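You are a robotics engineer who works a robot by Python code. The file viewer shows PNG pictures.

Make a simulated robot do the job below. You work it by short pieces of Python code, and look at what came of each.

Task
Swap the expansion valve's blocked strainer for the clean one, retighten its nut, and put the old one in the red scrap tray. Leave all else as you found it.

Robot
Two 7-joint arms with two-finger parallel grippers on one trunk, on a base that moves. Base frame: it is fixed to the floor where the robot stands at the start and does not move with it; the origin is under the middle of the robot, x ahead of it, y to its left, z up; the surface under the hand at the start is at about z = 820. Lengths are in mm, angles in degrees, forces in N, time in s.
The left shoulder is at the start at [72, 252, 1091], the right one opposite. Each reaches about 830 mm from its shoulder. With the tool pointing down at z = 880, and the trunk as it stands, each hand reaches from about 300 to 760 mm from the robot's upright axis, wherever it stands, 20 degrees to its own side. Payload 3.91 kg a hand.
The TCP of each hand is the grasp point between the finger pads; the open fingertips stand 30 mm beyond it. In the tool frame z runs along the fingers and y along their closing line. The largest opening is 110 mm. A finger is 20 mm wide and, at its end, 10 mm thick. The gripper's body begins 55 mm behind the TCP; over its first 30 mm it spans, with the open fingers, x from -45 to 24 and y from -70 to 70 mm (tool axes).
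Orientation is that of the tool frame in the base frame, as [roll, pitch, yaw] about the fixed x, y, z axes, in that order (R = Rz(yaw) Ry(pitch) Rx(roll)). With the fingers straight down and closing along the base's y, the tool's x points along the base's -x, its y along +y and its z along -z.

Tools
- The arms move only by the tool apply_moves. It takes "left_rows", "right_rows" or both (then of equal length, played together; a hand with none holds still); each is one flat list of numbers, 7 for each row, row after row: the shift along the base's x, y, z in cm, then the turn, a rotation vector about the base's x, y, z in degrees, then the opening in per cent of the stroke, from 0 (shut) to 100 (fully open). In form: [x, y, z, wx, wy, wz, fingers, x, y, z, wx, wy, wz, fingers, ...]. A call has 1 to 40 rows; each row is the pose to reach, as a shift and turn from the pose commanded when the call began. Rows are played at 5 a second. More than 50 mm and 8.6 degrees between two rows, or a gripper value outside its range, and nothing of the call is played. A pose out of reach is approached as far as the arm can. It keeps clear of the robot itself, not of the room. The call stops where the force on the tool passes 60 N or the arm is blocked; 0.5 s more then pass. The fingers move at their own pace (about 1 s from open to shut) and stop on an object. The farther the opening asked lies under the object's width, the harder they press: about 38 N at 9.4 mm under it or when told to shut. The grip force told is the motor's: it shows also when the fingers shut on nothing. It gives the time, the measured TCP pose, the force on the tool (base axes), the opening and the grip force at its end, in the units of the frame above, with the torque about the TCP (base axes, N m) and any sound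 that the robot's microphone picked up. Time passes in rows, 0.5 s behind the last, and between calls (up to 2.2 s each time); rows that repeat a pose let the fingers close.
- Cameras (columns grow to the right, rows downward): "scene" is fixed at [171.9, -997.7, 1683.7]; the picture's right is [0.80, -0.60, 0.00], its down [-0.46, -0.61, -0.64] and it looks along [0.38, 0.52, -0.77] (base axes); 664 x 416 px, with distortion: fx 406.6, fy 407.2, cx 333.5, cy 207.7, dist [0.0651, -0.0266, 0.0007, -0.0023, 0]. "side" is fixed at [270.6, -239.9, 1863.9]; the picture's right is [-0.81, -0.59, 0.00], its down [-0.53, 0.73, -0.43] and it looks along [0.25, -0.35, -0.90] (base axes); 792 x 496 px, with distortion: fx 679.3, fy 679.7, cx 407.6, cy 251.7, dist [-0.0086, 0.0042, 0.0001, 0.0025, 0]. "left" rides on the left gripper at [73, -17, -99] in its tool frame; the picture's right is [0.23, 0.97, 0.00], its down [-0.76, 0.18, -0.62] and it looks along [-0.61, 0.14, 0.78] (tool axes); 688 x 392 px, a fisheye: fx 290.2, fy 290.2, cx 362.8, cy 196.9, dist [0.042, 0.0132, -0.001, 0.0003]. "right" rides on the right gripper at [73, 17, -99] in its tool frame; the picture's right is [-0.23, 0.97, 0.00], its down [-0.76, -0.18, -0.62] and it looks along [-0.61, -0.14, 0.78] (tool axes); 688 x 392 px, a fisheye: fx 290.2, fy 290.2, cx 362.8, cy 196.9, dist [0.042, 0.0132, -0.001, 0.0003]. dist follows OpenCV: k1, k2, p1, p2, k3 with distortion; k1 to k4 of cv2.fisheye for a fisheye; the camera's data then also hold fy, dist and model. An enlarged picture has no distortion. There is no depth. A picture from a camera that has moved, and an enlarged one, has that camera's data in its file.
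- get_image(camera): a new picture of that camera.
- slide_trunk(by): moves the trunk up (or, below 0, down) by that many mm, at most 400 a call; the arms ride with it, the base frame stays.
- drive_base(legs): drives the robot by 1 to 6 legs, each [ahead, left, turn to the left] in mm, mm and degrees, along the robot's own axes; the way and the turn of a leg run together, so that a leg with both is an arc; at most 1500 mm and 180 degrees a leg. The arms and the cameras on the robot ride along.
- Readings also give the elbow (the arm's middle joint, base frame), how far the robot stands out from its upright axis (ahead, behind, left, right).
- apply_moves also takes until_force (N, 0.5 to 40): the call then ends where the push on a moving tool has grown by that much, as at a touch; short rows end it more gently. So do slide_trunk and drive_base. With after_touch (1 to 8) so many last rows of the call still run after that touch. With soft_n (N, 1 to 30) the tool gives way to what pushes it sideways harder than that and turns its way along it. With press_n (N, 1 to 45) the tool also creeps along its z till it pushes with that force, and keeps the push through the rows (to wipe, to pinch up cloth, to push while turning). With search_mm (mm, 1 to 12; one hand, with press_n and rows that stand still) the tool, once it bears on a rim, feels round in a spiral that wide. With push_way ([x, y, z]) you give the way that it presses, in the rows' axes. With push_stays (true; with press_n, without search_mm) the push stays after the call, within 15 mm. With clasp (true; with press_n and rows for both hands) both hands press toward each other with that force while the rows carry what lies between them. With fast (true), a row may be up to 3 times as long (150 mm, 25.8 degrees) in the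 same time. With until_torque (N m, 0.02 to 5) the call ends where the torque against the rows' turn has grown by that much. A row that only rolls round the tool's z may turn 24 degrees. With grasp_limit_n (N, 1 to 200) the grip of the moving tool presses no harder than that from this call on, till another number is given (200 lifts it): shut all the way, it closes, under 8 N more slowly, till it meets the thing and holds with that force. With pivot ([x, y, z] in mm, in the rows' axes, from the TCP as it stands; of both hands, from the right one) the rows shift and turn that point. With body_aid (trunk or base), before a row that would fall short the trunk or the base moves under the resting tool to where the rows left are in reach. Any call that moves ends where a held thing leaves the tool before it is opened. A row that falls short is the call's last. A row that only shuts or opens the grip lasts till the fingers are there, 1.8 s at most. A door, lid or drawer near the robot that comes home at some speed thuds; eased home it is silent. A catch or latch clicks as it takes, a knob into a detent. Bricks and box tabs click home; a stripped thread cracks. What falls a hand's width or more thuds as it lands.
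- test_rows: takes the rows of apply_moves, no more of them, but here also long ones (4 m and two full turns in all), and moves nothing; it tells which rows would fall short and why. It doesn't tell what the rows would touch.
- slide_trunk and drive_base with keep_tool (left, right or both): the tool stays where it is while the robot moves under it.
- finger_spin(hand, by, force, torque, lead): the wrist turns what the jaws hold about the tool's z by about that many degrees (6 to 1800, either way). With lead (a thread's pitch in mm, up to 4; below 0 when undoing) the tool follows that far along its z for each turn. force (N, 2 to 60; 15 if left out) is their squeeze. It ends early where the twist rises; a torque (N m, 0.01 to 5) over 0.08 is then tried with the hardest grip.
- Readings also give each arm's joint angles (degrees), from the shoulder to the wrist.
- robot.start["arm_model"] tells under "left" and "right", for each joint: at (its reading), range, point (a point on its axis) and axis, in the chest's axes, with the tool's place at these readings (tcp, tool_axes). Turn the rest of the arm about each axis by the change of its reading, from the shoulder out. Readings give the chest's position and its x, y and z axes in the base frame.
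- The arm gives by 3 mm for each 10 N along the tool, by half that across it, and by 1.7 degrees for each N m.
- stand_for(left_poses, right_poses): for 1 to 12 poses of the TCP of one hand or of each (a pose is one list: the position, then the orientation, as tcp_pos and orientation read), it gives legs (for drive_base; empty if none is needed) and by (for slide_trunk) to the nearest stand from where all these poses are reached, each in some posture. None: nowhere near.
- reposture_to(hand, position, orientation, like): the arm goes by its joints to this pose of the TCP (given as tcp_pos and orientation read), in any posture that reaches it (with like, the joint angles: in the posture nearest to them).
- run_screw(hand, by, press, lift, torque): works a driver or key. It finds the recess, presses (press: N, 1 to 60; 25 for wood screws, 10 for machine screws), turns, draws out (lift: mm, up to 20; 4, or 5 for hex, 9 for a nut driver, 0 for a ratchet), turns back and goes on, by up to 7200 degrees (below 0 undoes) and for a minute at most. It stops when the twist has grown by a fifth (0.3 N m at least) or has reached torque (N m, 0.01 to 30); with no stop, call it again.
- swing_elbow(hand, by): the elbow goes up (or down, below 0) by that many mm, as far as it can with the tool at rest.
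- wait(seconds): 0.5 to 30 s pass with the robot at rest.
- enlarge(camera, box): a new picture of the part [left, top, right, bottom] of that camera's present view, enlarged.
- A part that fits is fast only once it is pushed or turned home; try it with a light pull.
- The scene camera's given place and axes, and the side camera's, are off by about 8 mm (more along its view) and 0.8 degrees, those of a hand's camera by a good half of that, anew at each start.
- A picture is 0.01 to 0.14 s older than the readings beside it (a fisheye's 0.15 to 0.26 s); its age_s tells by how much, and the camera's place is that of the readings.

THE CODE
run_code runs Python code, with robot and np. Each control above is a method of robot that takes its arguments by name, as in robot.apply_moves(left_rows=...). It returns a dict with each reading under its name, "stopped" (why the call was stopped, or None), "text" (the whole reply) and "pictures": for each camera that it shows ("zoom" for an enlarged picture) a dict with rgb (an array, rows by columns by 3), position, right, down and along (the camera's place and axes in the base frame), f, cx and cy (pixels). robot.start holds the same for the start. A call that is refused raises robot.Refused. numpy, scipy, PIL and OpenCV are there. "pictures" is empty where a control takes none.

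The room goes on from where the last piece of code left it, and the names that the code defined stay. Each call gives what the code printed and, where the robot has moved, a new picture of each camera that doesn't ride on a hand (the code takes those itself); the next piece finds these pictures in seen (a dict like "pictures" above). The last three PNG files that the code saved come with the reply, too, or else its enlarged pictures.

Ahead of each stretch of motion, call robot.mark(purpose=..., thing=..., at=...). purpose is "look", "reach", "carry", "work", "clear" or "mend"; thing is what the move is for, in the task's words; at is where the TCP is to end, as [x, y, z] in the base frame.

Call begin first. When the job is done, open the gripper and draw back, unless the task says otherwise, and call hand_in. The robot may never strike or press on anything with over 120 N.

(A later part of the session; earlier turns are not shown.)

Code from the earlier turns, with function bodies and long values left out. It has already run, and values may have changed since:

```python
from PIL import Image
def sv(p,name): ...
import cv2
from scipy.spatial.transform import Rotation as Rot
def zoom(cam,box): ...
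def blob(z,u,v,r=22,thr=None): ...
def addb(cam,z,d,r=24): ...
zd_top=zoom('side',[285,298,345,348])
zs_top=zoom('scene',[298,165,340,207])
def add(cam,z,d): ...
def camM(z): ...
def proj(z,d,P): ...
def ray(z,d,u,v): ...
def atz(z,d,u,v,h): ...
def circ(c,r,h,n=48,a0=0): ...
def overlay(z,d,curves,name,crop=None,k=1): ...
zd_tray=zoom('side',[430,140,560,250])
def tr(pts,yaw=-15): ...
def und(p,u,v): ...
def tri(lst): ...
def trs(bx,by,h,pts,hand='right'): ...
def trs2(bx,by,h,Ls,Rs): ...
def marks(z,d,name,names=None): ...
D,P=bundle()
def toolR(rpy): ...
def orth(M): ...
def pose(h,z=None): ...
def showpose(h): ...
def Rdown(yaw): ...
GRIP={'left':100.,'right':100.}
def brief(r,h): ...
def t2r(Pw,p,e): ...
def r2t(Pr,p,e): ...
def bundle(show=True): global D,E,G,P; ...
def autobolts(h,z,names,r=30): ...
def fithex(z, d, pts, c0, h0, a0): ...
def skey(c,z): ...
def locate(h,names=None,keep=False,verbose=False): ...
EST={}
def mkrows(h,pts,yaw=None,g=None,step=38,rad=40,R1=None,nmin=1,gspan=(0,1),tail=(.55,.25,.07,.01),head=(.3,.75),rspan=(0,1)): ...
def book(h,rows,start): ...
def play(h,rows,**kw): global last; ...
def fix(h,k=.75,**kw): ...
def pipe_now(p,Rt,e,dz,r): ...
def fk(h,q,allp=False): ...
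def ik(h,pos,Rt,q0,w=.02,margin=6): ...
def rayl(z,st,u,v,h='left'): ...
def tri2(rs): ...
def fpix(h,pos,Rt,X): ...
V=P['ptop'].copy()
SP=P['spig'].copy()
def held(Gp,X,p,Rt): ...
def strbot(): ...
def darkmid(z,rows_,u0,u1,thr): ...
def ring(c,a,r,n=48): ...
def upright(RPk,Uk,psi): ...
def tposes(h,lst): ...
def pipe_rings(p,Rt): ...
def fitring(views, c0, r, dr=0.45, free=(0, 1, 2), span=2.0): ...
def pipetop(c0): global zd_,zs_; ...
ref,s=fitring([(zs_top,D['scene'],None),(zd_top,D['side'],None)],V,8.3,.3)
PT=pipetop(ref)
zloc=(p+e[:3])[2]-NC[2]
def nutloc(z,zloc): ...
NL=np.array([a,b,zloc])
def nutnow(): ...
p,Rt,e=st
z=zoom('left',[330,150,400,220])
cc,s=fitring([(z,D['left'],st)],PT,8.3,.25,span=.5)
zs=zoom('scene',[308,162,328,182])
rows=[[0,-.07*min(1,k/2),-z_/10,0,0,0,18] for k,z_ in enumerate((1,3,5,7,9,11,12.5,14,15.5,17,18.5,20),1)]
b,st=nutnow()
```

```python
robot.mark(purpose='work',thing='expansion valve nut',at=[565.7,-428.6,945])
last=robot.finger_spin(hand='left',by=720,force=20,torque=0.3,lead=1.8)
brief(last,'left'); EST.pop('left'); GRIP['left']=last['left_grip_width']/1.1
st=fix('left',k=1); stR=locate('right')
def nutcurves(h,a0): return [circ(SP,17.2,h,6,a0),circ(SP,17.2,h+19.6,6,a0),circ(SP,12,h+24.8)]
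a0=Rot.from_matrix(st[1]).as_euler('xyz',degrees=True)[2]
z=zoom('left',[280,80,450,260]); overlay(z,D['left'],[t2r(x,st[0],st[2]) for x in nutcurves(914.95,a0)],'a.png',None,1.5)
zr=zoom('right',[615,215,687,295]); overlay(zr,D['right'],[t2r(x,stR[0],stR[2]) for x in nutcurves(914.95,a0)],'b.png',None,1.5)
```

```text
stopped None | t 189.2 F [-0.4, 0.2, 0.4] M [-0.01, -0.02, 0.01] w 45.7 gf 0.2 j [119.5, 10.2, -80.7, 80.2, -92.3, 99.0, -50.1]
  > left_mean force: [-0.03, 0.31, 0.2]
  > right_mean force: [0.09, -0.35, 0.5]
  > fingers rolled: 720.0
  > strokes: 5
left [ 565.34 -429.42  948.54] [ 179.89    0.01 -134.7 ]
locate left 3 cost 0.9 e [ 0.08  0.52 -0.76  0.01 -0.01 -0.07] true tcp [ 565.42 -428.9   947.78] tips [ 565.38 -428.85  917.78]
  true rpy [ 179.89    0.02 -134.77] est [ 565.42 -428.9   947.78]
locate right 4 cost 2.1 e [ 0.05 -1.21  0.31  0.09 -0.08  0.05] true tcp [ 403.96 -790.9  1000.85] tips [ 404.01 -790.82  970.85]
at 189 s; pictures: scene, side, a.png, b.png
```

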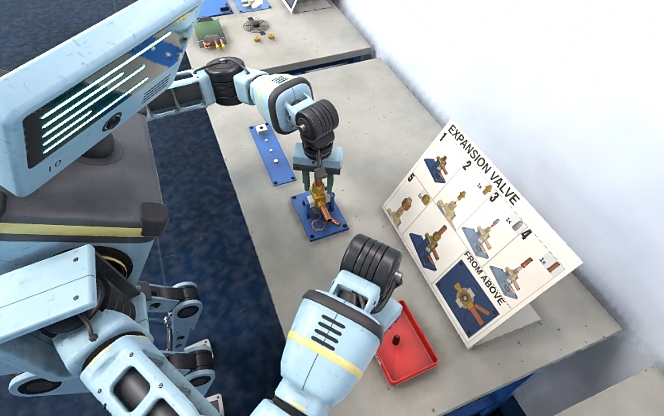

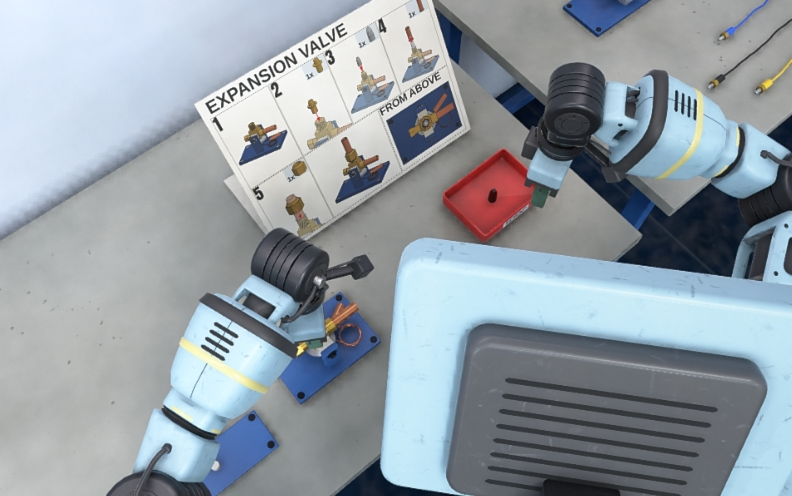

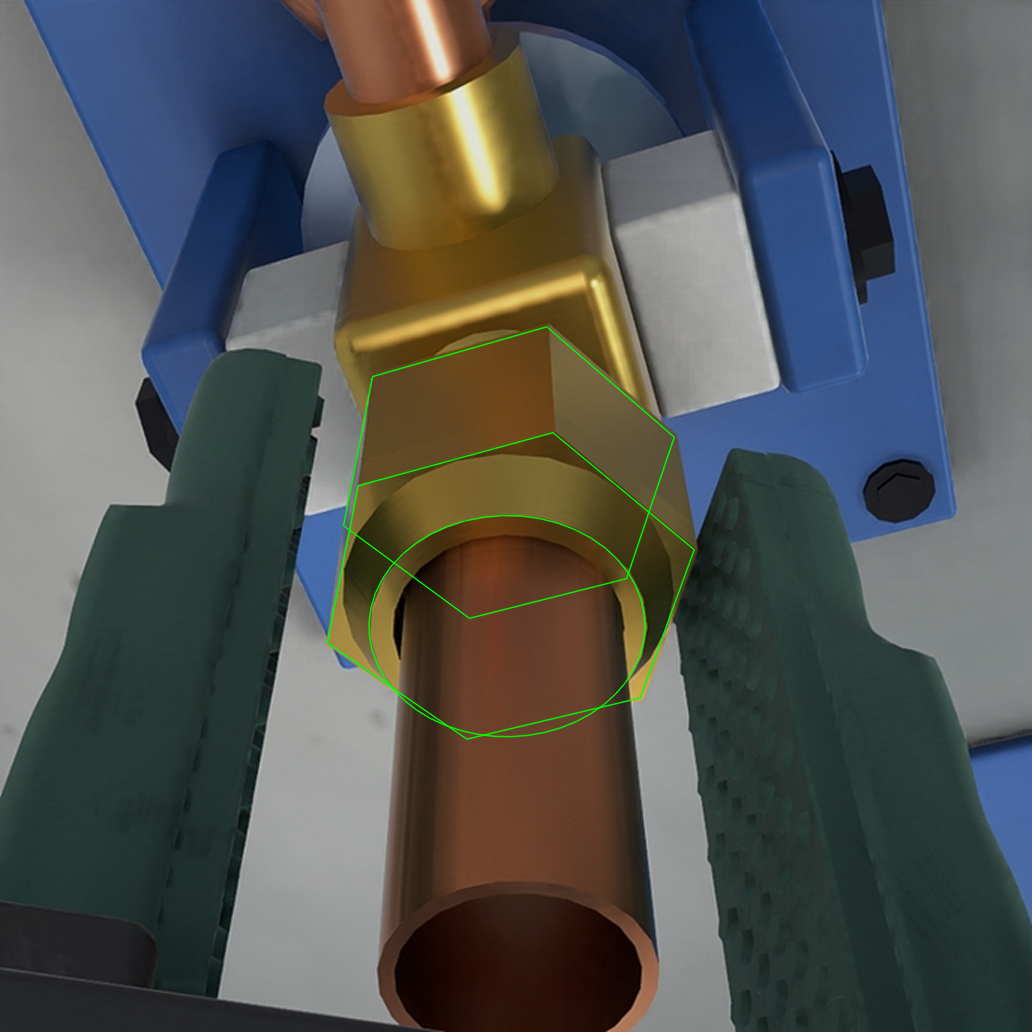

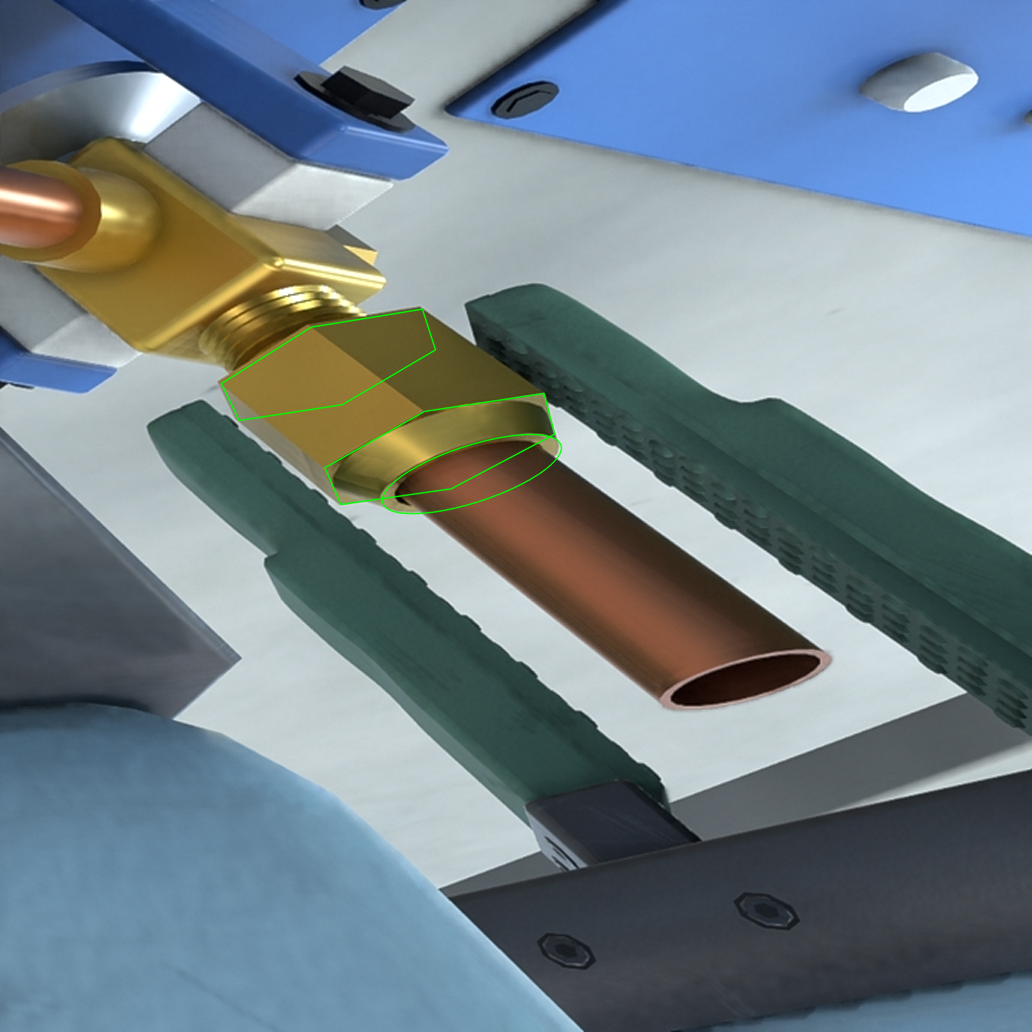

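```python
last=robot.finger_spin(hand='left',by=900,force=20,torque=0.6,lead=1.8)
brief(last,'left'); EST.pop('left'); GRIP['left']=last['left_grip_width']/1.1
st=fix('left',k=1); stR=locate('right')
a0=Rot.from_matrix(st[1]).as_euler('xyz',degrees=True)[2]
z=zoom('left',[280,80,450,260]); overlay(z,D['left'],[t2r(x,st[0],st[2]) for x in nutcurves(911.8,a0)],'a.png',None,1.5); zl20=z; st20=st
zr=zoom('right',[615,215,687,295]); overlay(zr,D['right'],[t2r(x,stR[0],stR[2]) for x in nutcurves(911.8,a0)],'b.png',None,1.5)
overlay(zs_top,D['scene'],nutcurves(911.8,45),'c.png',(220,20,440,380),2.5)
```

```text
stopped the twist at the wrist rose to the torque asked for | t 236.9 F [0.4, -0.8, -0.4] M [0.01, 0.0, 0.01] w 45.7 gf 0.0 j [115.1, 9.5, -74.9, 80.6, -97.8, 103.2, 112.9]
  > left_mean force: [0.25, 0.4, -0.03]
  > right_mean force: [0.11, 0.48, 0.11]
  > fingers rolled: 718.0
  > strokes: 8
  > stopped: the twist at the wrist rose to the torque asked for
left [ 566.08 -427.75  945.41] [179.99  -0.15  28.6 ]
locate left 3 cost 0.3 e [ 0.33 -0.28 -0.28 -0.   -0.01 -0.01] true tcp [ 566.41 -428.04  945.13] tips [ 566.49 -428.    915.13]
  true rpy [179.99  -0.16  28.59] est [ 566.41 -428.04  945.13]
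locate right 4 cost 2.3 e [ 0.03 -1.31  0.38  0.09 -0.07  0.04] true tcp [ 403.93 -791.   1000.91] tips [ 403.99 -790.92  970.91]
at 237 s; pictures: scene, side, a.png, b.png, c.png
```

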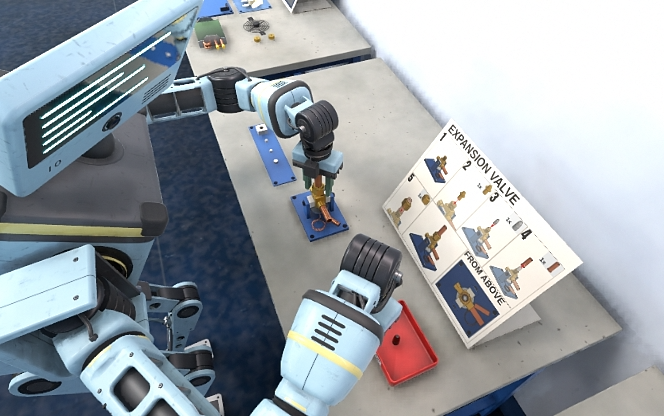

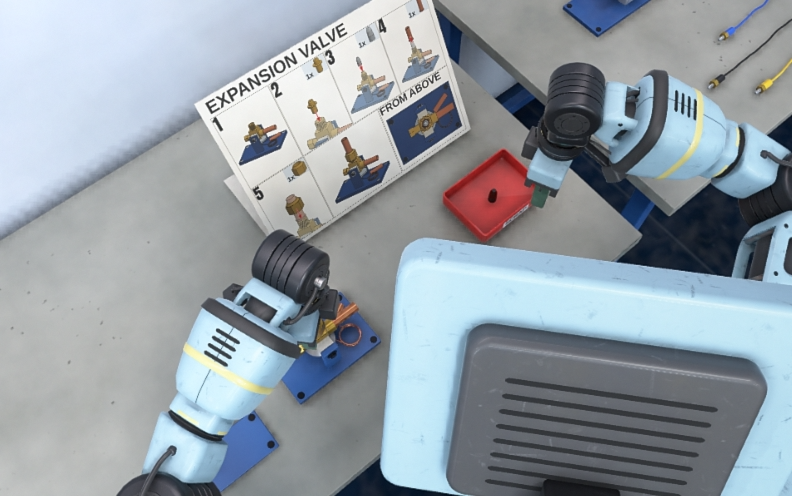

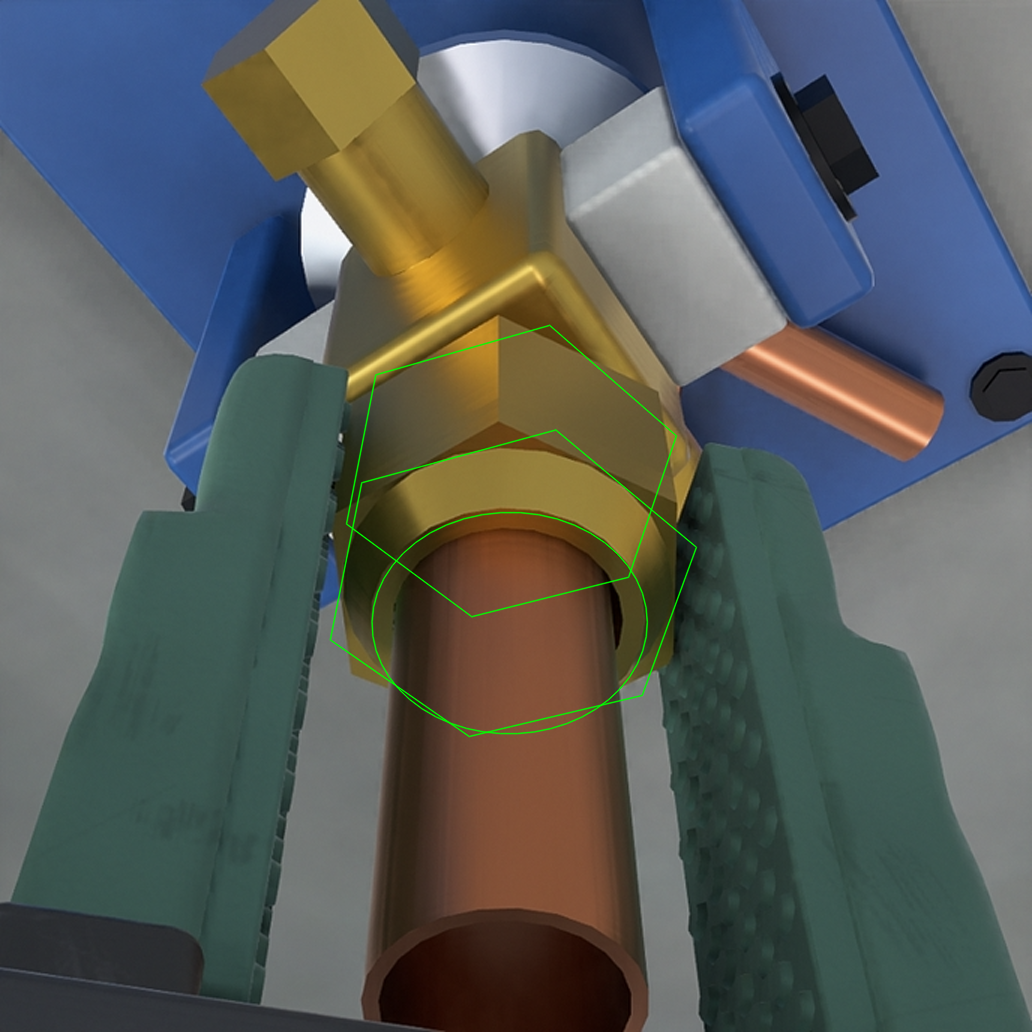

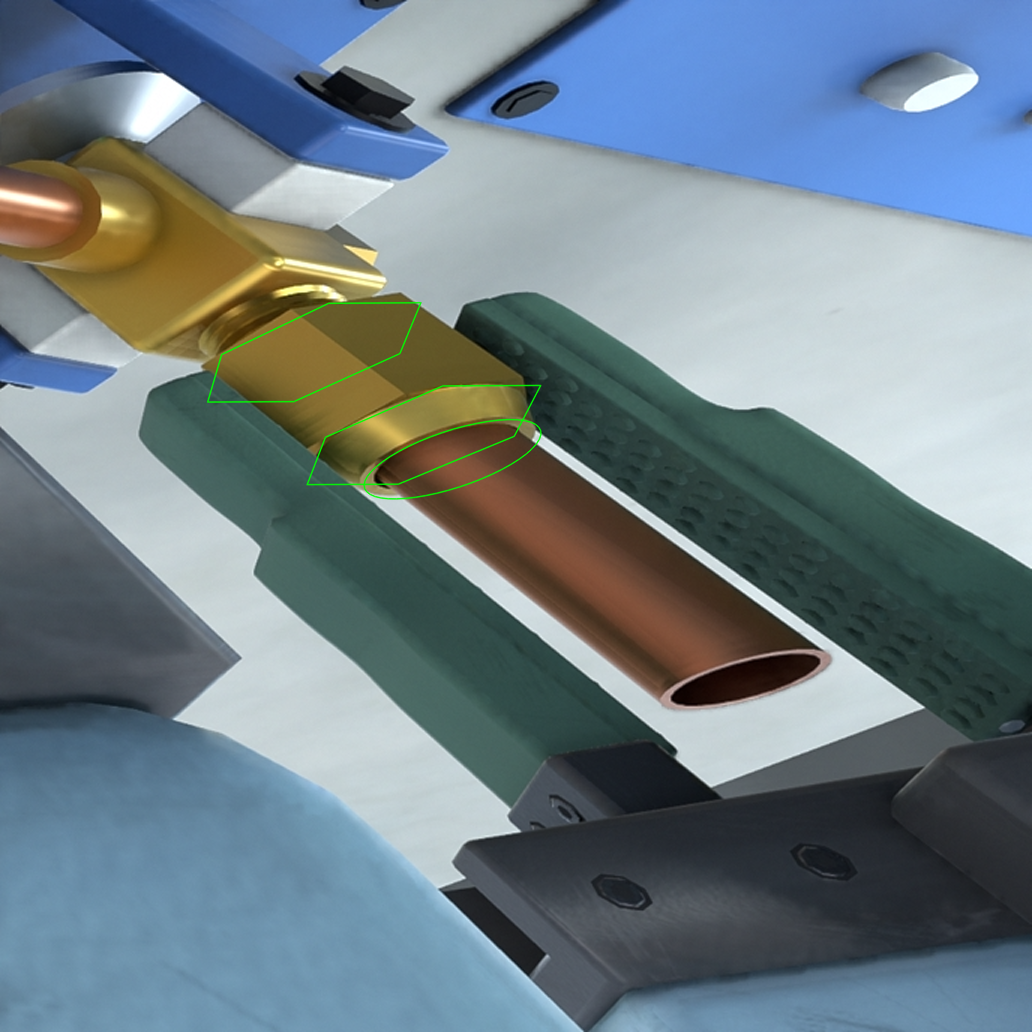

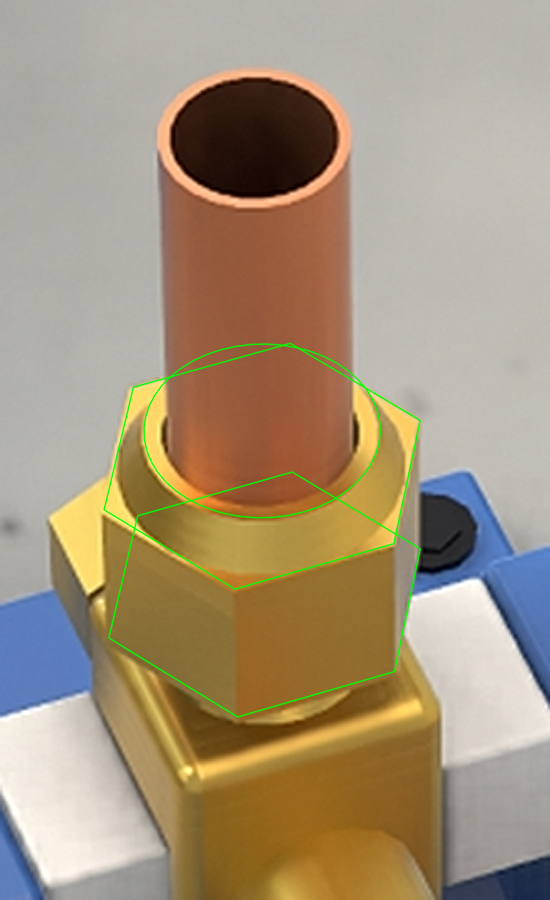

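```python
s0=EST['left'][0].copy()
robot.mark(purpose='clear',thing='expansion valve nut',at=[510,-300,1090])
rows=mkrows('left',[s0+[0,0,130],[510,-300,1090]],g=60,rad=55,step=32,gspan=(0,.3))
t=robot.test_rows(left_rows=[float(x) for x in rows.ravel()])['text']; print(t); assert t.startswith('every')
play('left',rows)
a=zoom('scene',[298,165,340,207]); b_=zoom('side',[285,298,345,348])
Image.fromarray(cv2.resize(np.hstack([zs_top['rgb'][20:400,200:460],a['rgb'][20:400,200:460]]),None,fx=2,fy=2,interpolation=cv2.INTER_CUBIC)).save('a.png')
Image.fromarray(np.hstack([zd_top['rgb'][:,150:650],b_['rgb'][:,150:650]])).save('b.png')
Image.fromarray(np.hstack([zd_tray['rgb'][:,130:660],zoom('side',[430,140,560,250])['rgb'][:,130:660]])).save('c.png')
print(fitring([(a,D['scene'],None),(b_,D['side'],None)],V,8.3,.3),ref)
```

```text
every row is in reach
stopped None | t 239.4 F [0.1, -0.1, -0.3] M [0.01, -0.03, 0.0] w 65.4 gf 0.2 j [141.8, 31.3, -83.6, 103.6, -67.8, 102.2, 119.2]
  > left joints allow a turn about the tool's z of: [290.0, -60.0]
left [ 509.38 -299.07 1090.59] [179.94  -0.34  28.69]
  est [ 510. -300. 1090.]
(array([ 565.61670414, -428.1427637 ,  978.76477849]), np.float64(259.5)) [ 565.88827021 -428.42262287  979.0025309 ]
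at 239 s; pictures: scene, side, a.png, b.png, c.png
```

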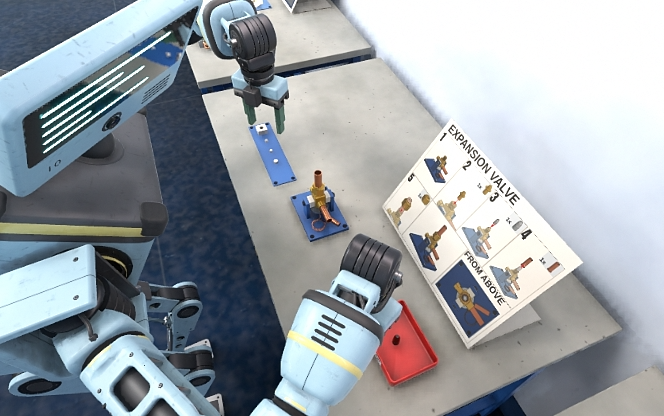

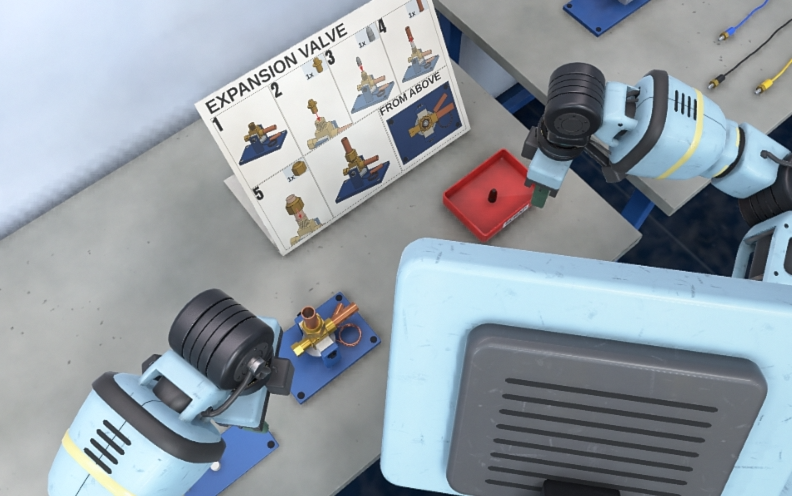

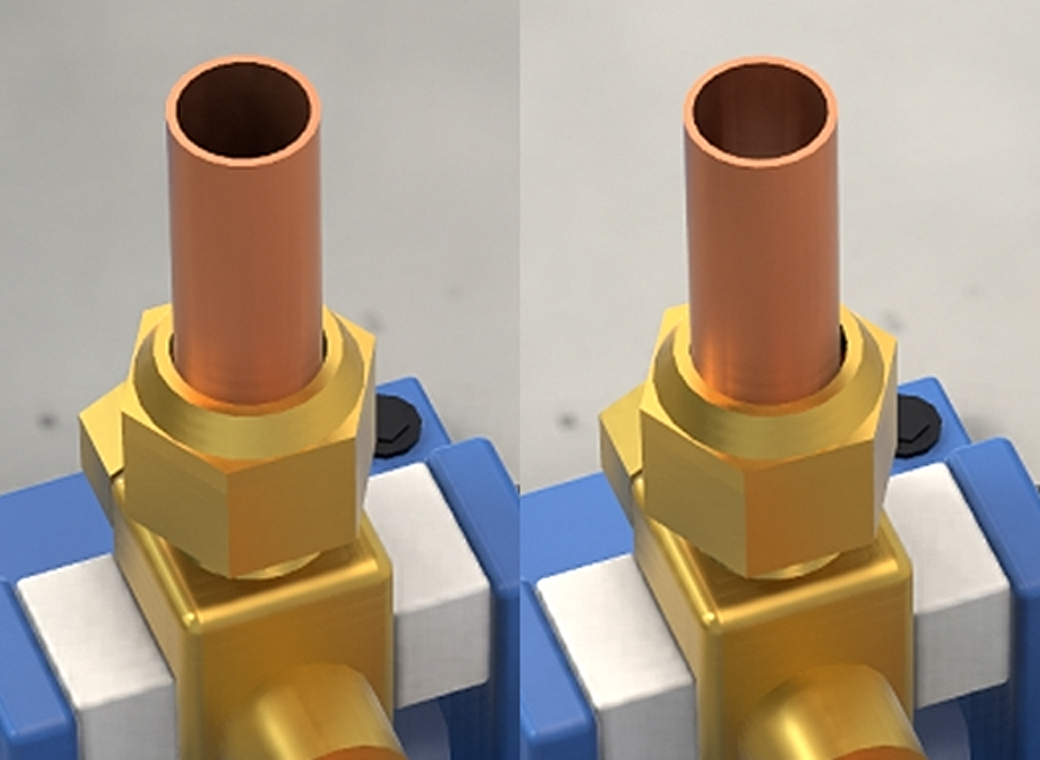

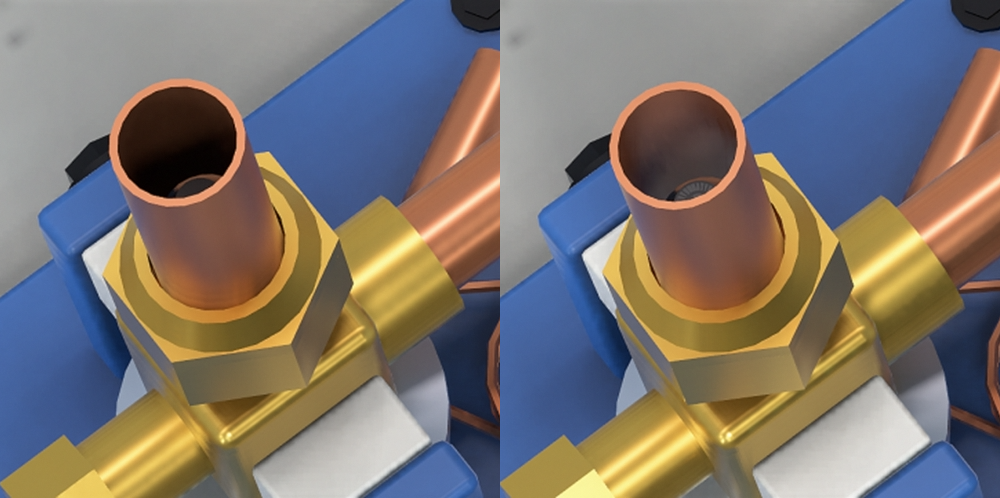

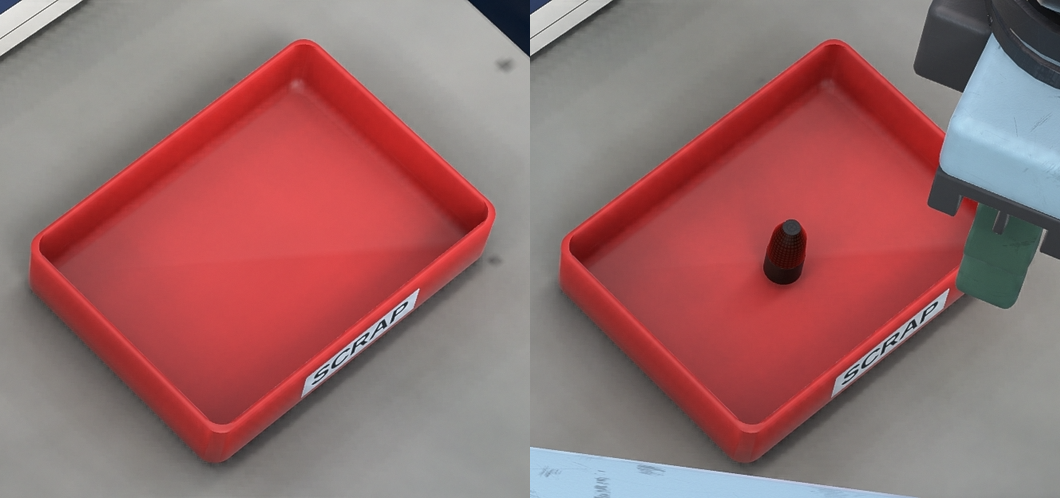

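Request:
hand_in()

```text
Handed in.
```

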